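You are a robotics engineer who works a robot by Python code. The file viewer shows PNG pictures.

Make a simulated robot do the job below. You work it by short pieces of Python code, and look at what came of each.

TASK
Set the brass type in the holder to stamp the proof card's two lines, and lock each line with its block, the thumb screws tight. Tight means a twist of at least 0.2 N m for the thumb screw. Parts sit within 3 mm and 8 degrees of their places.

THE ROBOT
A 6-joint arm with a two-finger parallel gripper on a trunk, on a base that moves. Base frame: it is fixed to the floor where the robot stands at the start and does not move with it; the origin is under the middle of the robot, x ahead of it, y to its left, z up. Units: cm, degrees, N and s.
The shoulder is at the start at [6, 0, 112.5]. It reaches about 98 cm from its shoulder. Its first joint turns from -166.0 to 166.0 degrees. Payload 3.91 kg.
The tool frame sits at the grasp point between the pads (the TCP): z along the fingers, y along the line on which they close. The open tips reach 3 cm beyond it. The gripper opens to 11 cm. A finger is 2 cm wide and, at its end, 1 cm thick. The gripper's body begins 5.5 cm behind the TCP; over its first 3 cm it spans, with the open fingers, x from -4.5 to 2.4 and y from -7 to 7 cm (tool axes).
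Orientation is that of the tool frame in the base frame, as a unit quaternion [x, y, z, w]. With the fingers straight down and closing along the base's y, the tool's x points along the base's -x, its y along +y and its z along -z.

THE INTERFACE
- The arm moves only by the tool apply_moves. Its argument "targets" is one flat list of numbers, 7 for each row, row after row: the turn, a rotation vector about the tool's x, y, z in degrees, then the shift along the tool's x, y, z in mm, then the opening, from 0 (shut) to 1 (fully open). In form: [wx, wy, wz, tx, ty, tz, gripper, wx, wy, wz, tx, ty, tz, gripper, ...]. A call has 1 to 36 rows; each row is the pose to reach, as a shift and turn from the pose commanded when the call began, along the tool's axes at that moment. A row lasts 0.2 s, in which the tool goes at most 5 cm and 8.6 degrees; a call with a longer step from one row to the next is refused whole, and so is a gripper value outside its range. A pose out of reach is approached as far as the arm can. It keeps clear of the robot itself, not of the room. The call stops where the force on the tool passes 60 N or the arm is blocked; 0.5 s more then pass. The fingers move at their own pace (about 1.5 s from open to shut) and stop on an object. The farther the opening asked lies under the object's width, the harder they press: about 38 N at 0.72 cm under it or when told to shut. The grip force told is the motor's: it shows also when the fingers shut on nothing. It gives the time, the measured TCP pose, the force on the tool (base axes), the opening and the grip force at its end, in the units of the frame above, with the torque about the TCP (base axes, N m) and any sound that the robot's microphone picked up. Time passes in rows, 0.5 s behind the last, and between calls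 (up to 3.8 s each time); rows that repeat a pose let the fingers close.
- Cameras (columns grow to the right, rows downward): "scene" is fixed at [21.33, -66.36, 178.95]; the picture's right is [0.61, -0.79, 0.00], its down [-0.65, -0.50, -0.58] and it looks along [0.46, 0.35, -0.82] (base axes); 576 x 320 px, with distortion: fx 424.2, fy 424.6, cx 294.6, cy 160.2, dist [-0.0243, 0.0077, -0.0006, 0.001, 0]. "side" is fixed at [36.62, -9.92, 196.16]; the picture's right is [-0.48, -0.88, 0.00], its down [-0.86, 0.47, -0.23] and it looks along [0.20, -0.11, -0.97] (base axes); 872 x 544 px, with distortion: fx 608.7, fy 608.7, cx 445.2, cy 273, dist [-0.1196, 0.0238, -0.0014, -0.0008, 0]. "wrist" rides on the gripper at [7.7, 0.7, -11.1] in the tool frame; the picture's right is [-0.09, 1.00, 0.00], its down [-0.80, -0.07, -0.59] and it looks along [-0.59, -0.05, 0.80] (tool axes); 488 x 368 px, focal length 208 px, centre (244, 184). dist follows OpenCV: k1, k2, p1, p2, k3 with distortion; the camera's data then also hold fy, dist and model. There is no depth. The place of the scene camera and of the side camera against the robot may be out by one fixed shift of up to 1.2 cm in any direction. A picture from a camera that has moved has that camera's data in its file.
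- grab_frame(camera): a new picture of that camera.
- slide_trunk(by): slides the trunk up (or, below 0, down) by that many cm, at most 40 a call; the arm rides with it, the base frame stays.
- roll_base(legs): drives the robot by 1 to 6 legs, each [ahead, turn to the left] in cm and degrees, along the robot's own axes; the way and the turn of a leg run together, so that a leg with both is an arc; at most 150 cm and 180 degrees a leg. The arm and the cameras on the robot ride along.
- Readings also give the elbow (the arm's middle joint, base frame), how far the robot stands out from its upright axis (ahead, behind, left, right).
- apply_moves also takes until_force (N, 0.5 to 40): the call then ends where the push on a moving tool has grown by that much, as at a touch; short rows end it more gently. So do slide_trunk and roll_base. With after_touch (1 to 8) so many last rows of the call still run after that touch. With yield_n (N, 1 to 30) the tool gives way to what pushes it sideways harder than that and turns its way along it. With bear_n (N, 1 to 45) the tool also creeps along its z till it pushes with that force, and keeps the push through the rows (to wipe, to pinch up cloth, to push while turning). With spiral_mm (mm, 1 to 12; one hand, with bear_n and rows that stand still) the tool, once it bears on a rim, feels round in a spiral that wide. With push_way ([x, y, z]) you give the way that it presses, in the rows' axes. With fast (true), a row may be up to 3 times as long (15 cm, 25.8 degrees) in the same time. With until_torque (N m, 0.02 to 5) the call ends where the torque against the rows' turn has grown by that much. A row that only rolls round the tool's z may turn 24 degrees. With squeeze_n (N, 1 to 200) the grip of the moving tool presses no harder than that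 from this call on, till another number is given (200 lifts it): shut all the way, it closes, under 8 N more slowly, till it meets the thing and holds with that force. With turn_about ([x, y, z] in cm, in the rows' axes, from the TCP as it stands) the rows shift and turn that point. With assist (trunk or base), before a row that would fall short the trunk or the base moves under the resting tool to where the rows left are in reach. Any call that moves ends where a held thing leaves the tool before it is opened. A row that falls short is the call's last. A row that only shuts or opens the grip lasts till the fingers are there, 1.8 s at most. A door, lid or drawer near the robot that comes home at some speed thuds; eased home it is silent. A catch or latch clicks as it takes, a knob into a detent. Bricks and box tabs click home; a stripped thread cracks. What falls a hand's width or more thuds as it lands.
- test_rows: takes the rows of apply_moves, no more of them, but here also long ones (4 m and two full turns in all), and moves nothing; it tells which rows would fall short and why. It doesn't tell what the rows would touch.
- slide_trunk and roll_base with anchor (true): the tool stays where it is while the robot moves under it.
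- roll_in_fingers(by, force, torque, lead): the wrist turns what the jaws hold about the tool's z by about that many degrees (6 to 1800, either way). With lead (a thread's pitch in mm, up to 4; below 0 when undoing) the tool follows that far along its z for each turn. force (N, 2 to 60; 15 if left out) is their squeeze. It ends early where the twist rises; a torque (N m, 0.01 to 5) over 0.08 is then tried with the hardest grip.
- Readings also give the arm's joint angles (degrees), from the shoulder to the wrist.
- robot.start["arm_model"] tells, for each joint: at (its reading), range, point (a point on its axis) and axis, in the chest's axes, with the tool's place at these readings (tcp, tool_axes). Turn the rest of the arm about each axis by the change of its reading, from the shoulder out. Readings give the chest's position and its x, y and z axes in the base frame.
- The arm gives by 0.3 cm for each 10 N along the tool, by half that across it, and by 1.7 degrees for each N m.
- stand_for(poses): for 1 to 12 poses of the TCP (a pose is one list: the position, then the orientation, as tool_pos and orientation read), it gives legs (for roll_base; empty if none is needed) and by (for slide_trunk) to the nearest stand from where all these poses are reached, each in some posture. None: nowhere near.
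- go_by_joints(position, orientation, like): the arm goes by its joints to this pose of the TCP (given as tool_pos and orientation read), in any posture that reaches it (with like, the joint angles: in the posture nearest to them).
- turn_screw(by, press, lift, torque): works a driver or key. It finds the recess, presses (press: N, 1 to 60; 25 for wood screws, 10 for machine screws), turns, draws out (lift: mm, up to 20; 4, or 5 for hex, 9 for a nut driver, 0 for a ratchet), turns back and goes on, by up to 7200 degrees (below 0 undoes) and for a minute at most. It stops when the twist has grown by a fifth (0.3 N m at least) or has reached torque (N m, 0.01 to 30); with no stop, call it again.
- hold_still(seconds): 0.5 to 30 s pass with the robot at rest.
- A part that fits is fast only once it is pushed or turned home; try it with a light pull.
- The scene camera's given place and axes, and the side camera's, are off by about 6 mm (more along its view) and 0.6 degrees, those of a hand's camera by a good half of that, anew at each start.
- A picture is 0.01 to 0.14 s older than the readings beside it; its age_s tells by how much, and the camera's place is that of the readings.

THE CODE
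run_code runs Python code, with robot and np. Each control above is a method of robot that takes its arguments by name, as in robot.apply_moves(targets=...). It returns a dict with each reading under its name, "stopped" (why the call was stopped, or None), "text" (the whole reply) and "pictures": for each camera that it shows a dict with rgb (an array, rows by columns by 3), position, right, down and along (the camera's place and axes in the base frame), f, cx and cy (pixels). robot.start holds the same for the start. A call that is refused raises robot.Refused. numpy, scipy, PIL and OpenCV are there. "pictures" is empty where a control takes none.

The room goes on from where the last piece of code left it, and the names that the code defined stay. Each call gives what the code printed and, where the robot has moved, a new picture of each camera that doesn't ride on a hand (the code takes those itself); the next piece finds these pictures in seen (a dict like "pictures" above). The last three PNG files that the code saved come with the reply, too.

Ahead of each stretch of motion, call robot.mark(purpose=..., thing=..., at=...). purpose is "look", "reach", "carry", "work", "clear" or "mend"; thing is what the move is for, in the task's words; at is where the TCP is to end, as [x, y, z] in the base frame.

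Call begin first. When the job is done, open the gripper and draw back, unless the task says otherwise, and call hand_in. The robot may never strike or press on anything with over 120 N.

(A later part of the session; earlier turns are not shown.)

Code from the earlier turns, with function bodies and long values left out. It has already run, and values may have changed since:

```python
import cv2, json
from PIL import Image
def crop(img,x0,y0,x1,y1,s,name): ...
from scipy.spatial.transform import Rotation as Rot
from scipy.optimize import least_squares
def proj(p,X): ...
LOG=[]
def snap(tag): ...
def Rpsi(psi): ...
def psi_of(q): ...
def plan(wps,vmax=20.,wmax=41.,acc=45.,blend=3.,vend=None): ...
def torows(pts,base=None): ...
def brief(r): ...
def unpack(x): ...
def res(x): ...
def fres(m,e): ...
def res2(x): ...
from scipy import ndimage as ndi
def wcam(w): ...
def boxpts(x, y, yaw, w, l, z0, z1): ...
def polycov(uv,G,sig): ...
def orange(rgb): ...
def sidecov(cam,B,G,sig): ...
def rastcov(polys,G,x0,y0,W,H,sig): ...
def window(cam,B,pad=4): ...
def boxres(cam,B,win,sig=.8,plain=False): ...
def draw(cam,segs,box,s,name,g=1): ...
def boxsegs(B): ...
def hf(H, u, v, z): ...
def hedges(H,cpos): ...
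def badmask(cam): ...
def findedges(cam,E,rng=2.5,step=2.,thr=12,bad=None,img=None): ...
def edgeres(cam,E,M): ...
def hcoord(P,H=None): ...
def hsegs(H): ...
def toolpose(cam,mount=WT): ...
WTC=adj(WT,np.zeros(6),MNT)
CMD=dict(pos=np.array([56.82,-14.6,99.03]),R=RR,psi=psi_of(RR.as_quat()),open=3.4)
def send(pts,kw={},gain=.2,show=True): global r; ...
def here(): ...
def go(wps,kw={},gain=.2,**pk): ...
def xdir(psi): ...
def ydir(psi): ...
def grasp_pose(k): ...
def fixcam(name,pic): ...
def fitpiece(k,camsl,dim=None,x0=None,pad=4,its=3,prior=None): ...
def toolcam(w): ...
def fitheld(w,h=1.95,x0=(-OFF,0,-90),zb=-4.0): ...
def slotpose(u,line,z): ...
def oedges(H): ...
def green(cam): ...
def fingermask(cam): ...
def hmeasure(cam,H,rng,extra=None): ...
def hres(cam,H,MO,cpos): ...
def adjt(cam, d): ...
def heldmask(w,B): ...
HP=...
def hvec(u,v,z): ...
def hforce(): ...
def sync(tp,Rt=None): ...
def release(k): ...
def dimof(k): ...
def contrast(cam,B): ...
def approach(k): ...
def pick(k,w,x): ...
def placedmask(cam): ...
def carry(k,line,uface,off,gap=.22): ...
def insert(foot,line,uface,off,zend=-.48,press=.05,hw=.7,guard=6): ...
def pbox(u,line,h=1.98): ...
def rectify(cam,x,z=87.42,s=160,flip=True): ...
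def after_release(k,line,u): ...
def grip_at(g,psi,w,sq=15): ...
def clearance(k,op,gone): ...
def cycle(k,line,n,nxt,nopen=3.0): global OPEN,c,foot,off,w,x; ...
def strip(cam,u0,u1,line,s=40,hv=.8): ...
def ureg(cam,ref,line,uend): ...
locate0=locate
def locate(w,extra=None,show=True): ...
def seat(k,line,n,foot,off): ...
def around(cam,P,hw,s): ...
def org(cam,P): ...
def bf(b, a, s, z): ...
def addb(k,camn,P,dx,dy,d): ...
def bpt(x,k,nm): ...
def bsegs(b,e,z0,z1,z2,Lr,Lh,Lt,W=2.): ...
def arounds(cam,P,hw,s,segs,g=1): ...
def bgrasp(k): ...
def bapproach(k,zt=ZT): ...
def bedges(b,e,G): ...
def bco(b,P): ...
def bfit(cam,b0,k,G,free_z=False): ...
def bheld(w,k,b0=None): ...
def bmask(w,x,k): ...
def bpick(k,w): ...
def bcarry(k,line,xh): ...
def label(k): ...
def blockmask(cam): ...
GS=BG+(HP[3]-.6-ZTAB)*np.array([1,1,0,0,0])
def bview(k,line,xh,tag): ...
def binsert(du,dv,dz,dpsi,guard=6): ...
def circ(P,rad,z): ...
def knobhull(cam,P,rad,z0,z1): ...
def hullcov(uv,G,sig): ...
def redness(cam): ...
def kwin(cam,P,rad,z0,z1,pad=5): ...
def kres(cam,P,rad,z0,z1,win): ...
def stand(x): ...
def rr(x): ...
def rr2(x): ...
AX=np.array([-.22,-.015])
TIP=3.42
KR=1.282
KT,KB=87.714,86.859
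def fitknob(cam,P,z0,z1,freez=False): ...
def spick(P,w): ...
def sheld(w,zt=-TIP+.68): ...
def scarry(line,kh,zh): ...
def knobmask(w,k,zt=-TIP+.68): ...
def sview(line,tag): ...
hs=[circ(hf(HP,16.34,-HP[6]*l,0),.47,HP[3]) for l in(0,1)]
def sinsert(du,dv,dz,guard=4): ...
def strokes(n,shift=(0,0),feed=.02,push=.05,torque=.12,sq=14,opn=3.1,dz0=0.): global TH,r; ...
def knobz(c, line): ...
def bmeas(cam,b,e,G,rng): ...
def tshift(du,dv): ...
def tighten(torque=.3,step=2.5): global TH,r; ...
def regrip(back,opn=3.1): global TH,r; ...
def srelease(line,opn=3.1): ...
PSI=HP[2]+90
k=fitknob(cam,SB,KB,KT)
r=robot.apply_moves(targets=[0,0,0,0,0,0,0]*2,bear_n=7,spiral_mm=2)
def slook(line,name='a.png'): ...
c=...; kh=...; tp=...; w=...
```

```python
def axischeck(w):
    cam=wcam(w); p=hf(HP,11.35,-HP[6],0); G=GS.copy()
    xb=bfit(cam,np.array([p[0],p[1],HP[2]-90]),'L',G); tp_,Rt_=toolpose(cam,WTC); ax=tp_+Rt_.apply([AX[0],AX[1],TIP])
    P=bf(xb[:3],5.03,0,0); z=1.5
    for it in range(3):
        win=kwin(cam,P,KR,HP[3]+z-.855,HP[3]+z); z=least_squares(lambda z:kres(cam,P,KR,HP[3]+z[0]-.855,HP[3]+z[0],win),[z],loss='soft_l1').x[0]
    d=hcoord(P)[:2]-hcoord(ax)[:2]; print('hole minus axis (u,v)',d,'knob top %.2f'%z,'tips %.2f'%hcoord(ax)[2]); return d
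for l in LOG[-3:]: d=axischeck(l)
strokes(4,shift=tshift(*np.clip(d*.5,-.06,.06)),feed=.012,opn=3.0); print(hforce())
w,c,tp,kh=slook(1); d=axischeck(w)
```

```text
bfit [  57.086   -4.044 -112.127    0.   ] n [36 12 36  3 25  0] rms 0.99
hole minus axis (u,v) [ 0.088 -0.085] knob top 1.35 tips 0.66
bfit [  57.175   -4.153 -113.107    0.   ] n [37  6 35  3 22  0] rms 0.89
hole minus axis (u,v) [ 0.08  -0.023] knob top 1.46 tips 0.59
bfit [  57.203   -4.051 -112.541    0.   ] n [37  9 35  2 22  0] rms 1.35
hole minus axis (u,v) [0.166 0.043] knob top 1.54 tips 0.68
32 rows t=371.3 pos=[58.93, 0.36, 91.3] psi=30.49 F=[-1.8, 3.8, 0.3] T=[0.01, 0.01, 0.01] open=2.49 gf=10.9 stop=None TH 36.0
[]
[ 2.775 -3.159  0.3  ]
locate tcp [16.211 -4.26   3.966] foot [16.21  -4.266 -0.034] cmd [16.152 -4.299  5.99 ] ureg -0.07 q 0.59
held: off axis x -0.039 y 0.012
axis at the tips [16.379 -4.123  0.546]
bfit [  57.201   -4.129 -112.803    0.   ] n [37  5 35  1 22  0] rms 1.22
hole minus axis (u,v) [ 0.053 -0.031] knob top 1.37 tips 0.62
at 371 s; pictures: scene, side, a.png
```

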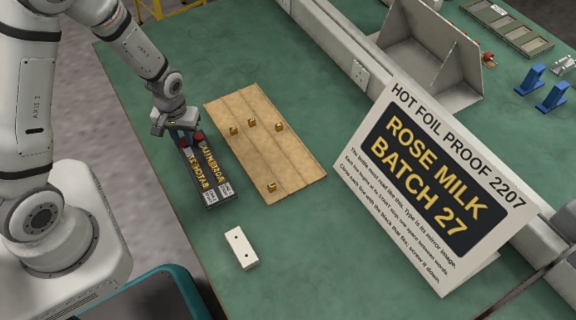

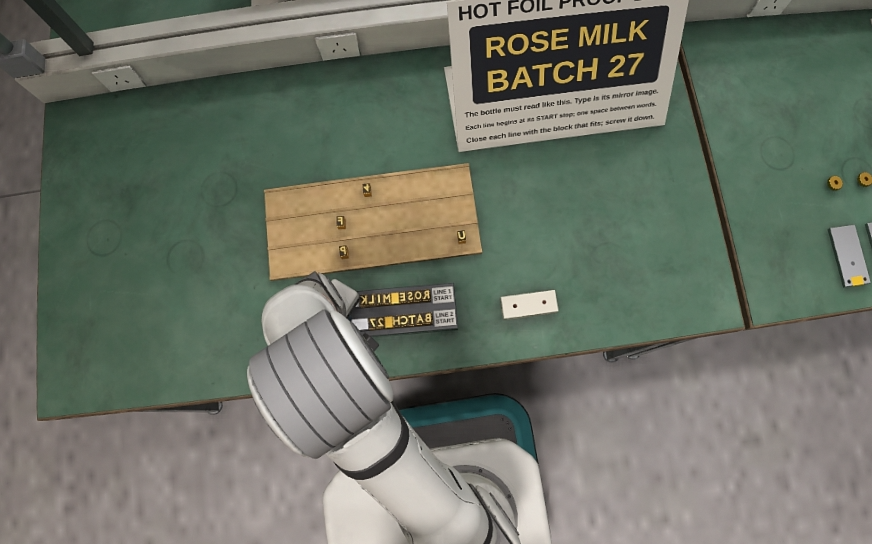

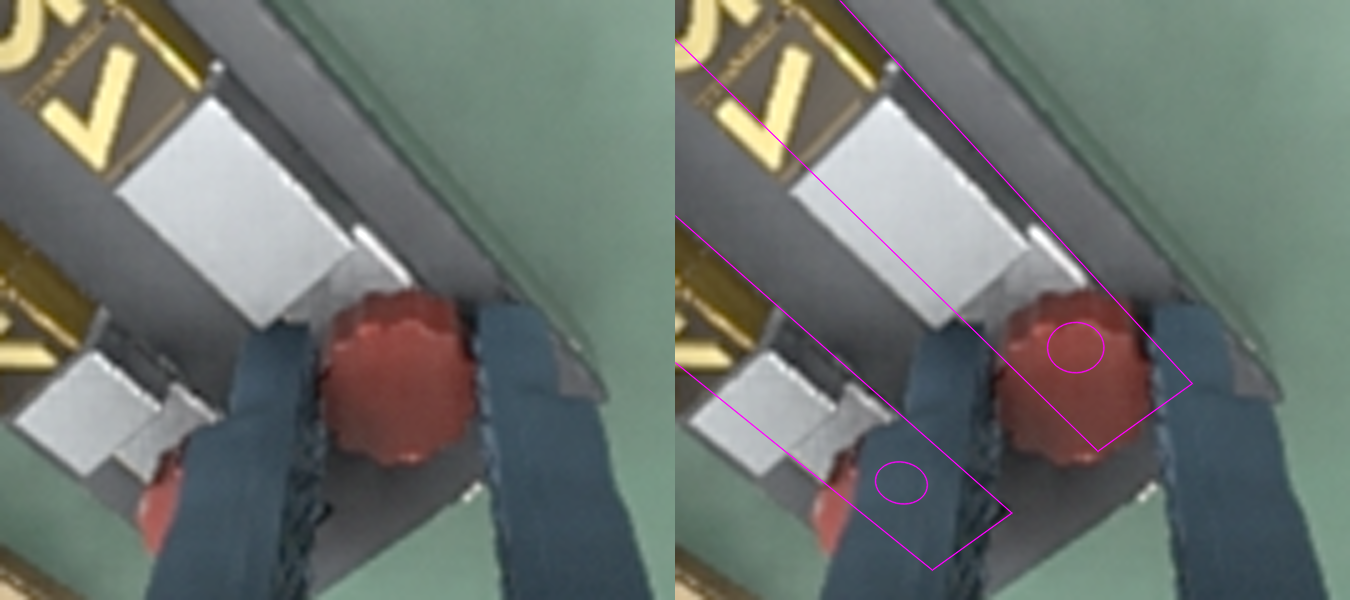

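```python
for i in range(3):
    strokes(4,shift=tshift(.03,-.04) if i==0 else (0,0),feed=.012,opn=3.0); print(hforce())
    w,c,tp,kh=slook(1); d=axischeck(w)
    if r['stopped'] or np.linalg.norm(r['force'])>7 or abs(r['ft_torque'][2])>.07: break
```

```text
32 rows t=382.6 pos=[59.07, 0.47, 90.98] psi=30.27 F=[1.0, -2.7, 0.4] T=[-0.02, 0.04, 0.02] open=2.5 gf=11.3 stop=None TH 36.0
[]
[-2.082  1.989  0.4  ]
locate tcp [16.146 -4.198  3.983] foot [16.141 -4.2   -0.017] cmd [16.152 -4.299  5.99 ] ureg -0.12 q 0.42
held: off axis x -0.128 y -0.019
axis at the tips [16.311 -4.058  0.562]
bfit [  57.183   -4.156 -112.945    0.   ] n [37  5 35  2 22  0] rms 1.40
hole minus axis (u,v) [0.106 0.026] knob top 1.33 tips 0.56
32 rows t=394.3 pos=[59.05, 0.46, 91.0] psi=30.49 F=[-2.1, -1.2, 3.6] T=[-0.08, 0.06, 0.04] open=2.5 gf=11.6 stop=None TH 36.0
[]
[-1.934 -1.452  3.6  ]
locate tcp [16.125 -4.304  3.872] foot [16.131 -4.304 -0.128] cmd [16.152 -4.299  5.99 ] ureg -0.09 q 0.59
held: off axis x -0.109 y -0.006
axis at the tips [16.299 -4.163  0.453]
bfit [  57.334   -4.156 -112.744    0.   ] n [37  5 35  1 22  0] rms 1.26
hole minus axis (u,v) [0.117 0.015] knob top 1.28 tips 0.55
32 rows t=400.6 pos=[59.07, 0.43, 90.93] psi=81.81 F=[-2.1, -1.4, 0.1] T=[0.04, 0.07, -0.04] open=2.5 gf=11.0 stop=stopped in row 16: the torque grew by the amount asked; the commanded pose is now the measured one TH -15.174982590247126
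[]
[-2.118 -1.373  0.1  ]
locate tcp [16.194 -4.146  3.84 ] foot [16.201 -4.17  -0.16 ] cmd [16.152 -4.299  5.99 ] ureg 0.10 q 0.30
held: off axis x -0.101 y -0.024
axis at the tips [16.416 -4.209  0.42 ]
bfit [  47.932  -25.051 -113.436    0.   ] n [0 0 0 0 0 0] rms 0.00
Traceback (most recent call last):
  File "code73", line 4, in <module>
    w,c,tp,kh=slook(1); d=axischeck(w)
                          ~~~~~~~~~^^^
  File "code72", line 7, in axischeck
    win=kwin(cam,P,KR,HP[3]+z-.855,HP[3]+z); z=least_squares(lambda z:kres(cam,P,KR,HP[3]+z[0]-.855,HP[3]+z[0],win),[z],loss='soft_l1').x[0]
  File "code55", line 13, in kwin
    yy,xx=np.mgrid[y0:y1,x0:x1]; a=cam['rgb'][y0:y1,x0:x1].astype(int); m=~ndi.binary_dilation((a[...,2]>a[...,0]+12)&(a[...,2]>a[...,1]),iterations=1)
          ~~~~~~~~^^^^^^^^^^^^^
ValueError: negative dimensions are not allowed
at 401 s; pictures: scene, side, a.png
```

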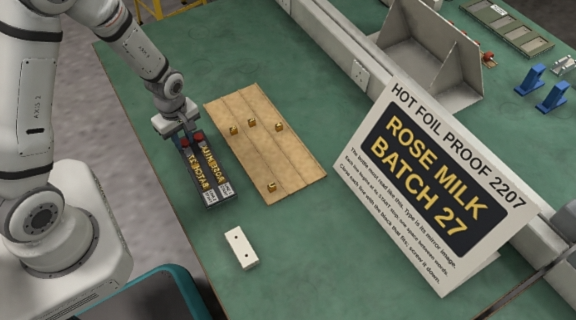

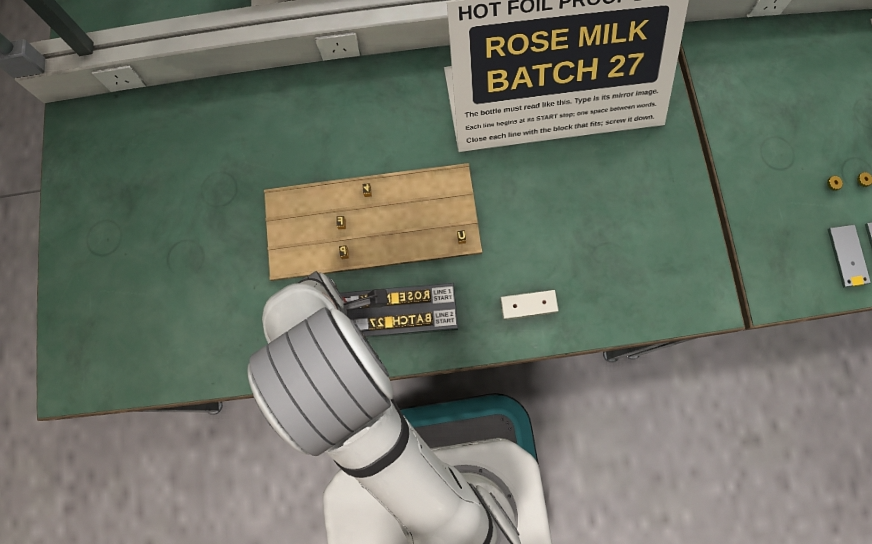

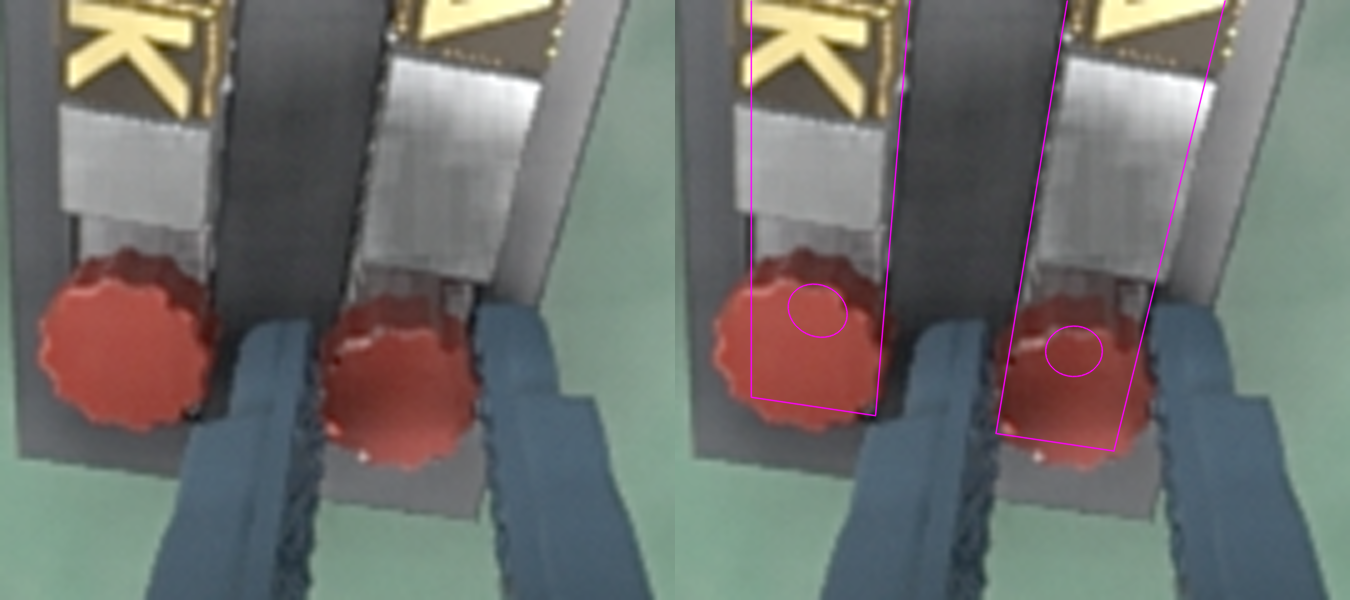

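```python
tighten(.35,2.)
w,c,tp,kh=slook(1)
```

```text
time: 406.0
tool_pos: [58.85, 0.3, 91.14]
orientation: [-0.278, 0.961, 0.0, -0.002]
force: [-2.5, -2.5, 1.0]
ft_torque: [-0.34, -0.16, 0.19]
opening: 2.43
grip_force: 37.1
joint angles: [-25.6, 29.6, 0.0, 132.0, 0.1, 18.7, -26.5]
elbow: [43.97, -1.16, 145.35]
joints allow a turn about the tool's z of: [200.0, -140.0]
trunk travel left (down, up): [-55.0, 6.0]
robot x, y, heading: [15.39, -1.45, -19.6]
stands out: [46.4, 26.0, 26.3, 26.3]
chest position: [15.23, -1.56, 112.54]
chest axes: [[0.9416, -0.3368, 0.0002], [0.3368, 0.9416, 0.0001], [-0.0002, 0.0, 1.0]]
TH 34.367153194078355
locate tcp [16.134 -4.177  3.714] foot [16.135 -4.196 -0.286] cmd [16.152 -4.299  5.99 ] ureg -0.05 q 0.52
held: off axis x -0.145 y 0.009
axis at the tips [16.308 -4.056  0.294]
at 406 s; pictures: scene, side, a.png
```

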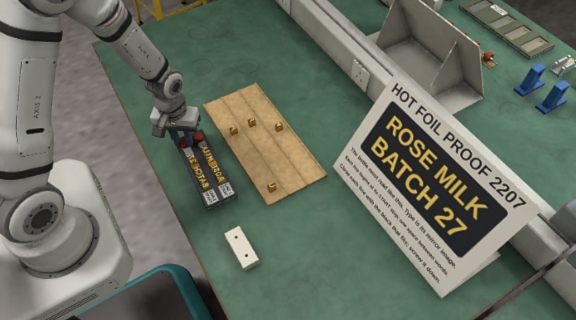

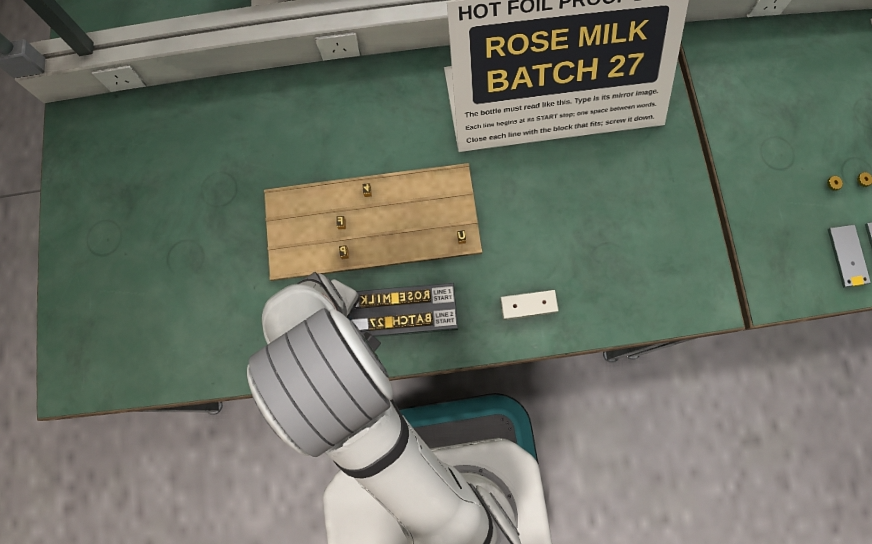

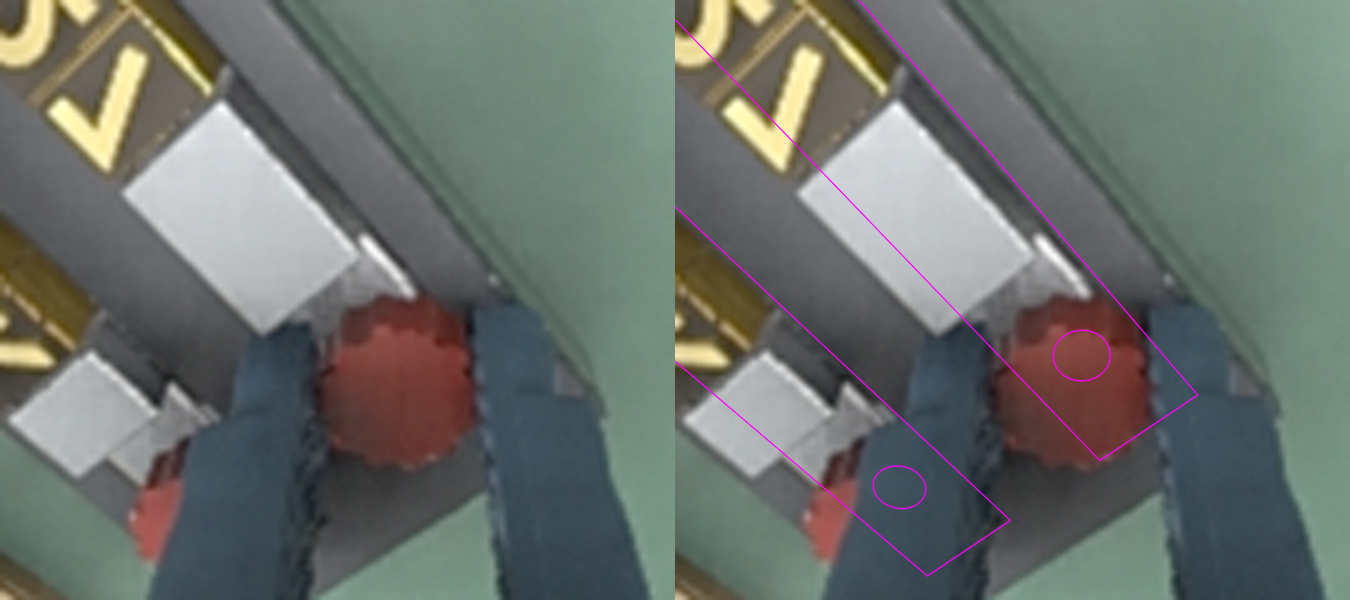

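```python
regrip(62,opn=3.0); tighten(.33,2.)
w,c,tp,kh=slook(1)
```

```text
t=407.5 pos=[59.02, 0.37, 90.91] psi=94.30 F=[-0.1, 0.4, 0.0] T=[0.03, 0.01, 0.02] open=3.05 gf=0.0 stop=None -27.660015532587224
time: 413.6
tool_pos: [59.0, 0.36, 90.89]
orientation: [-0.579, 0.815, 0.005, 0.0]
force: [-0.7, 0.9, 0.6]
ft_torque: [-0.03, 0.02, -0.22]
opening: 2.44
grip_force: 37.8
joint angles: [-25.5, 29.6, 0.0, 132.0, 1.5, 18.6, -66.4]
elbow: [43.62, -1.08, 145.51]
joints allow a turn about the tool's z of: [240.0, -100.0]
trunk travel left (down, up): [-55.0, 6.0]
robot x, y, heading: [15.39, -1.45, -19.6]
stands out: [46.2, 26.0, 26.3, 26.3]
chest position: [15.26, -1.55, 112.55]
chest axes: [[0.9416, -0.3368, -0.0001], [0.3368, 0.9416, -0.0001], [0.0001, 0.0, 1.0]]
stopped in row 15: the torque grew by the amount asked; the commanded pose is now the measured one
TH -4.145177094111489
locate tcp [16.289 -4.199  3.832] foot [16.322 -4.234 -0.168] cmd [16.152 -4.299  5.99 ] ureg 0.12 q 0.48
held: off axis x -0.001 y -0.038
axis at the tips [16.538 -4.229  0.414]
at 414 s; pictures: scene, side, a.png
```

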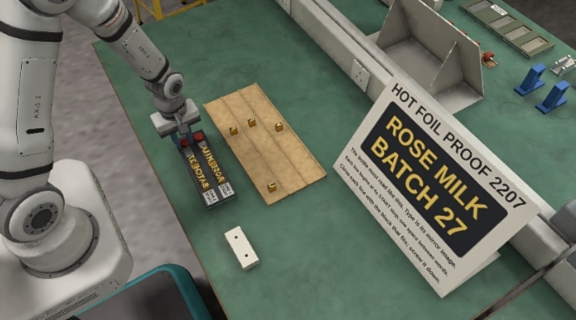

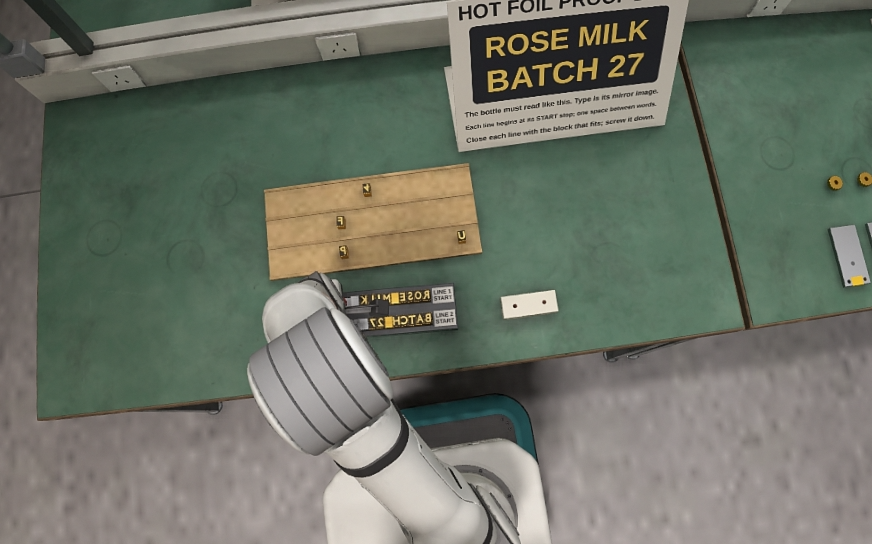

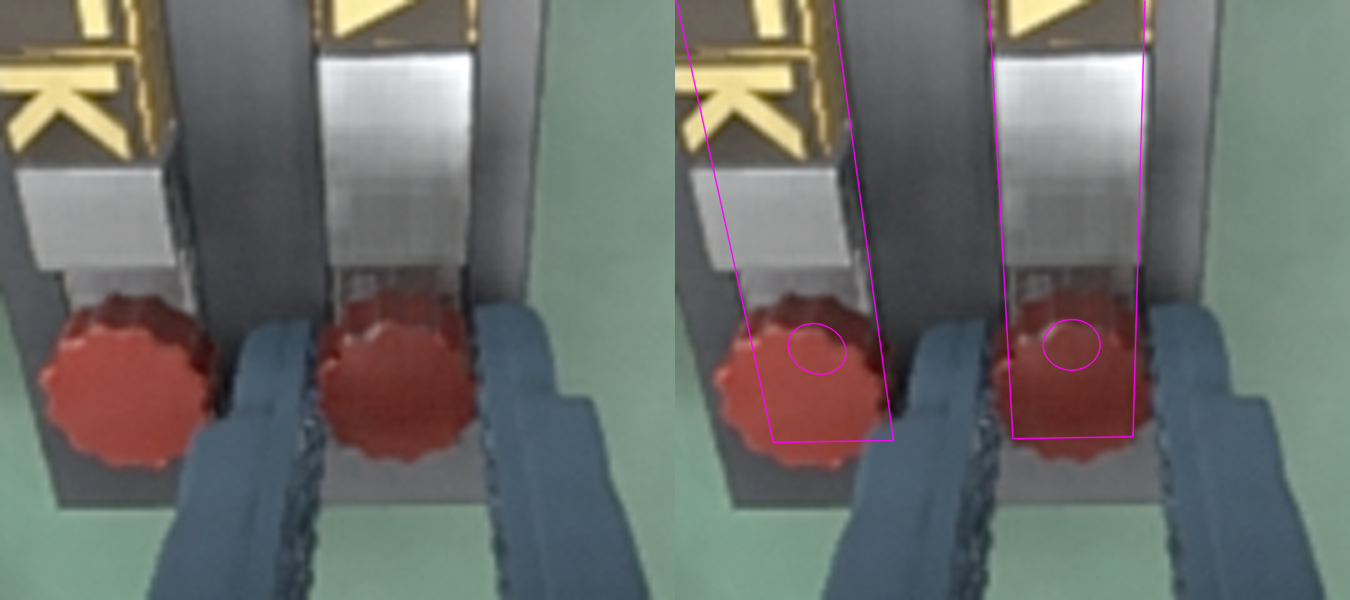

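```python
CMD.update(pos=np.array(r['tool_pos'],float),R=Rot.from_quat(r['orientation']),psi=psi_of(r['orientation']),open=3.0)
p=CMD['pos'].copy(); end=slotpose(4.,.55,102.)
robot.mark(purpose='clear',thing='thumb screw for line 2',at=[float(v) for v in end])
pts=plan([here(),[p[0],p[1],p[2]+2.2,CMD['psi'],3.0],[p[0],p[1],p[2]+6,CMD['psi'],5.],[*end,PSI,11.]],blend=[.5,3.])
rows=torows(np.vstack([here(),pts]),(CMD['pos'],CMD['R'],CMD['psi'])); rows[:6]=[0.]*6
r=robot.apply_moves(targets=rows,squeeze_n=200); print(brief(r)); CMD.update(pos=end,R=Rpsi(PSI),psi=PSI,open=11.)
w=snap('final'); cam=wcam(w); a=w['rgb'].astype(int)
c,tp,Rt=locate0(w,placedmask(cam)|blockmask(cam)|ndi.binary_dilation(a[...,0]-a[...,1]>30,iterations=3))
crop(w['rgb'],170,20,330,220,6,'a.png')
def plan_view(cam,z,s=55):
    a,b=np.meshgrid(np.arange(-5,20.5,1/s),np.arange(3,-7.2,-1/s)); P=hf(HP,0,0,z)+a.reshape(-1,1)*hvec(1,0,0)+b.reshape(-1,1)*hvec(0,1,0)
    uv=proj(cam,P).reshape(*a.shape,2).astype(np.float32); im=cv2.remap(cam['rgb'],uv[...,0],uv[...,1],cv2.INTER_CUBIC)
    for l,n in((0,9),(1,8)):
        for i in range(n+1): cv2.line(im,(int((5+1.4*i)*s),int((3+4.2*l-1.35)*s)),(int((5+1.4*i)*s),int((3+4.2*l-1.05)*s)),(255,0,255),1)
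    return im
Image.fromarray(plan_view(c,1.42)).save('b.png')
```

```text
t=416.0 pos=[55.78, -11.68, 102.16] psi=67.16 F=[0.5, 0.0, 0.2] T=[0.01, 0.03, 0.01] open=11.01 gf=0.0 stop=None
locate n 96 108 rms 0.28 tcp [ 3.901 -2.337 15.027] foot [ 3.929 -2.334 11.027] rot [ 0.339 -0.21   0.568] cmd [ 4.    -2.31  14.862]
at 416 s; pictures: scene, side, a.png, b.png
```

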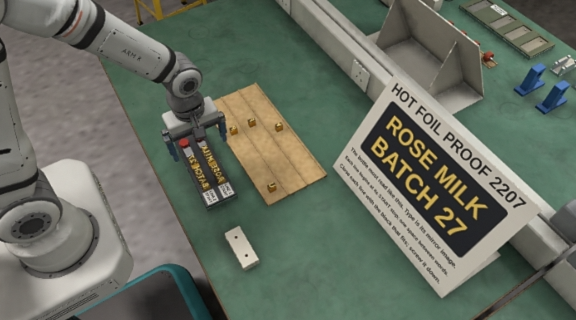

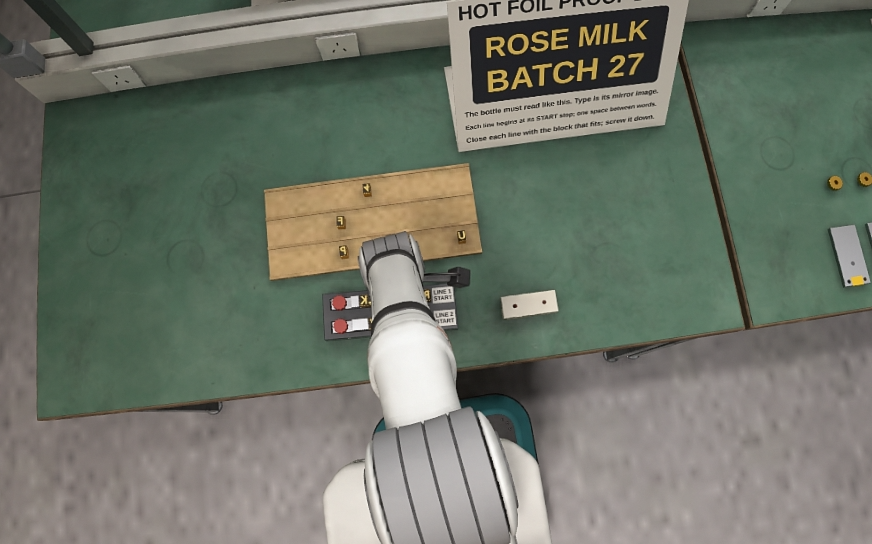

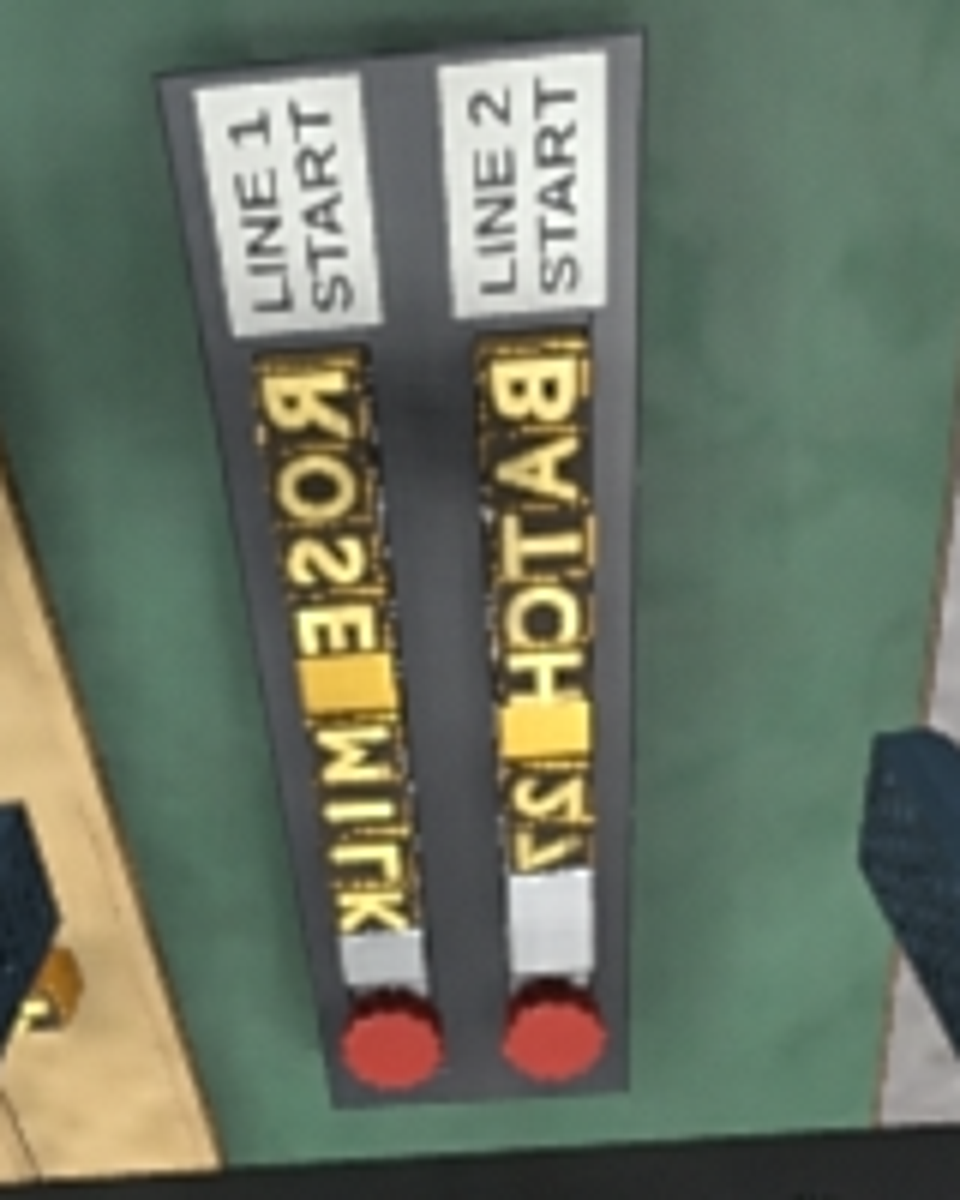

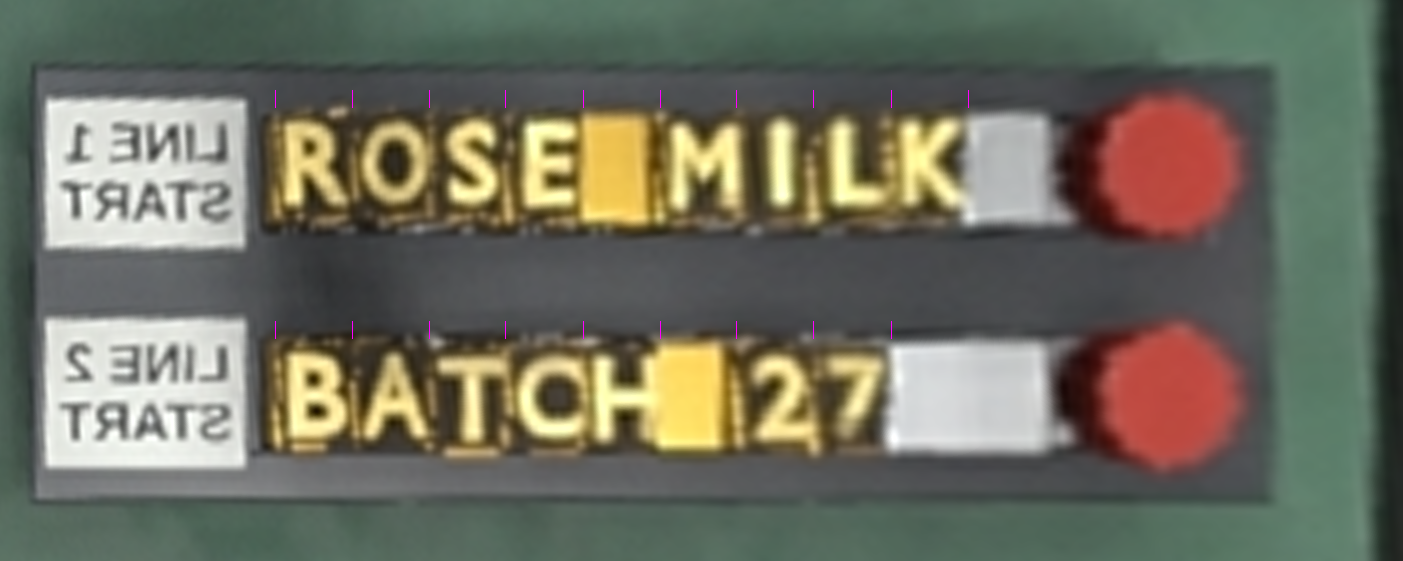

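Request:
hand_in()

```text
Handed in.
```

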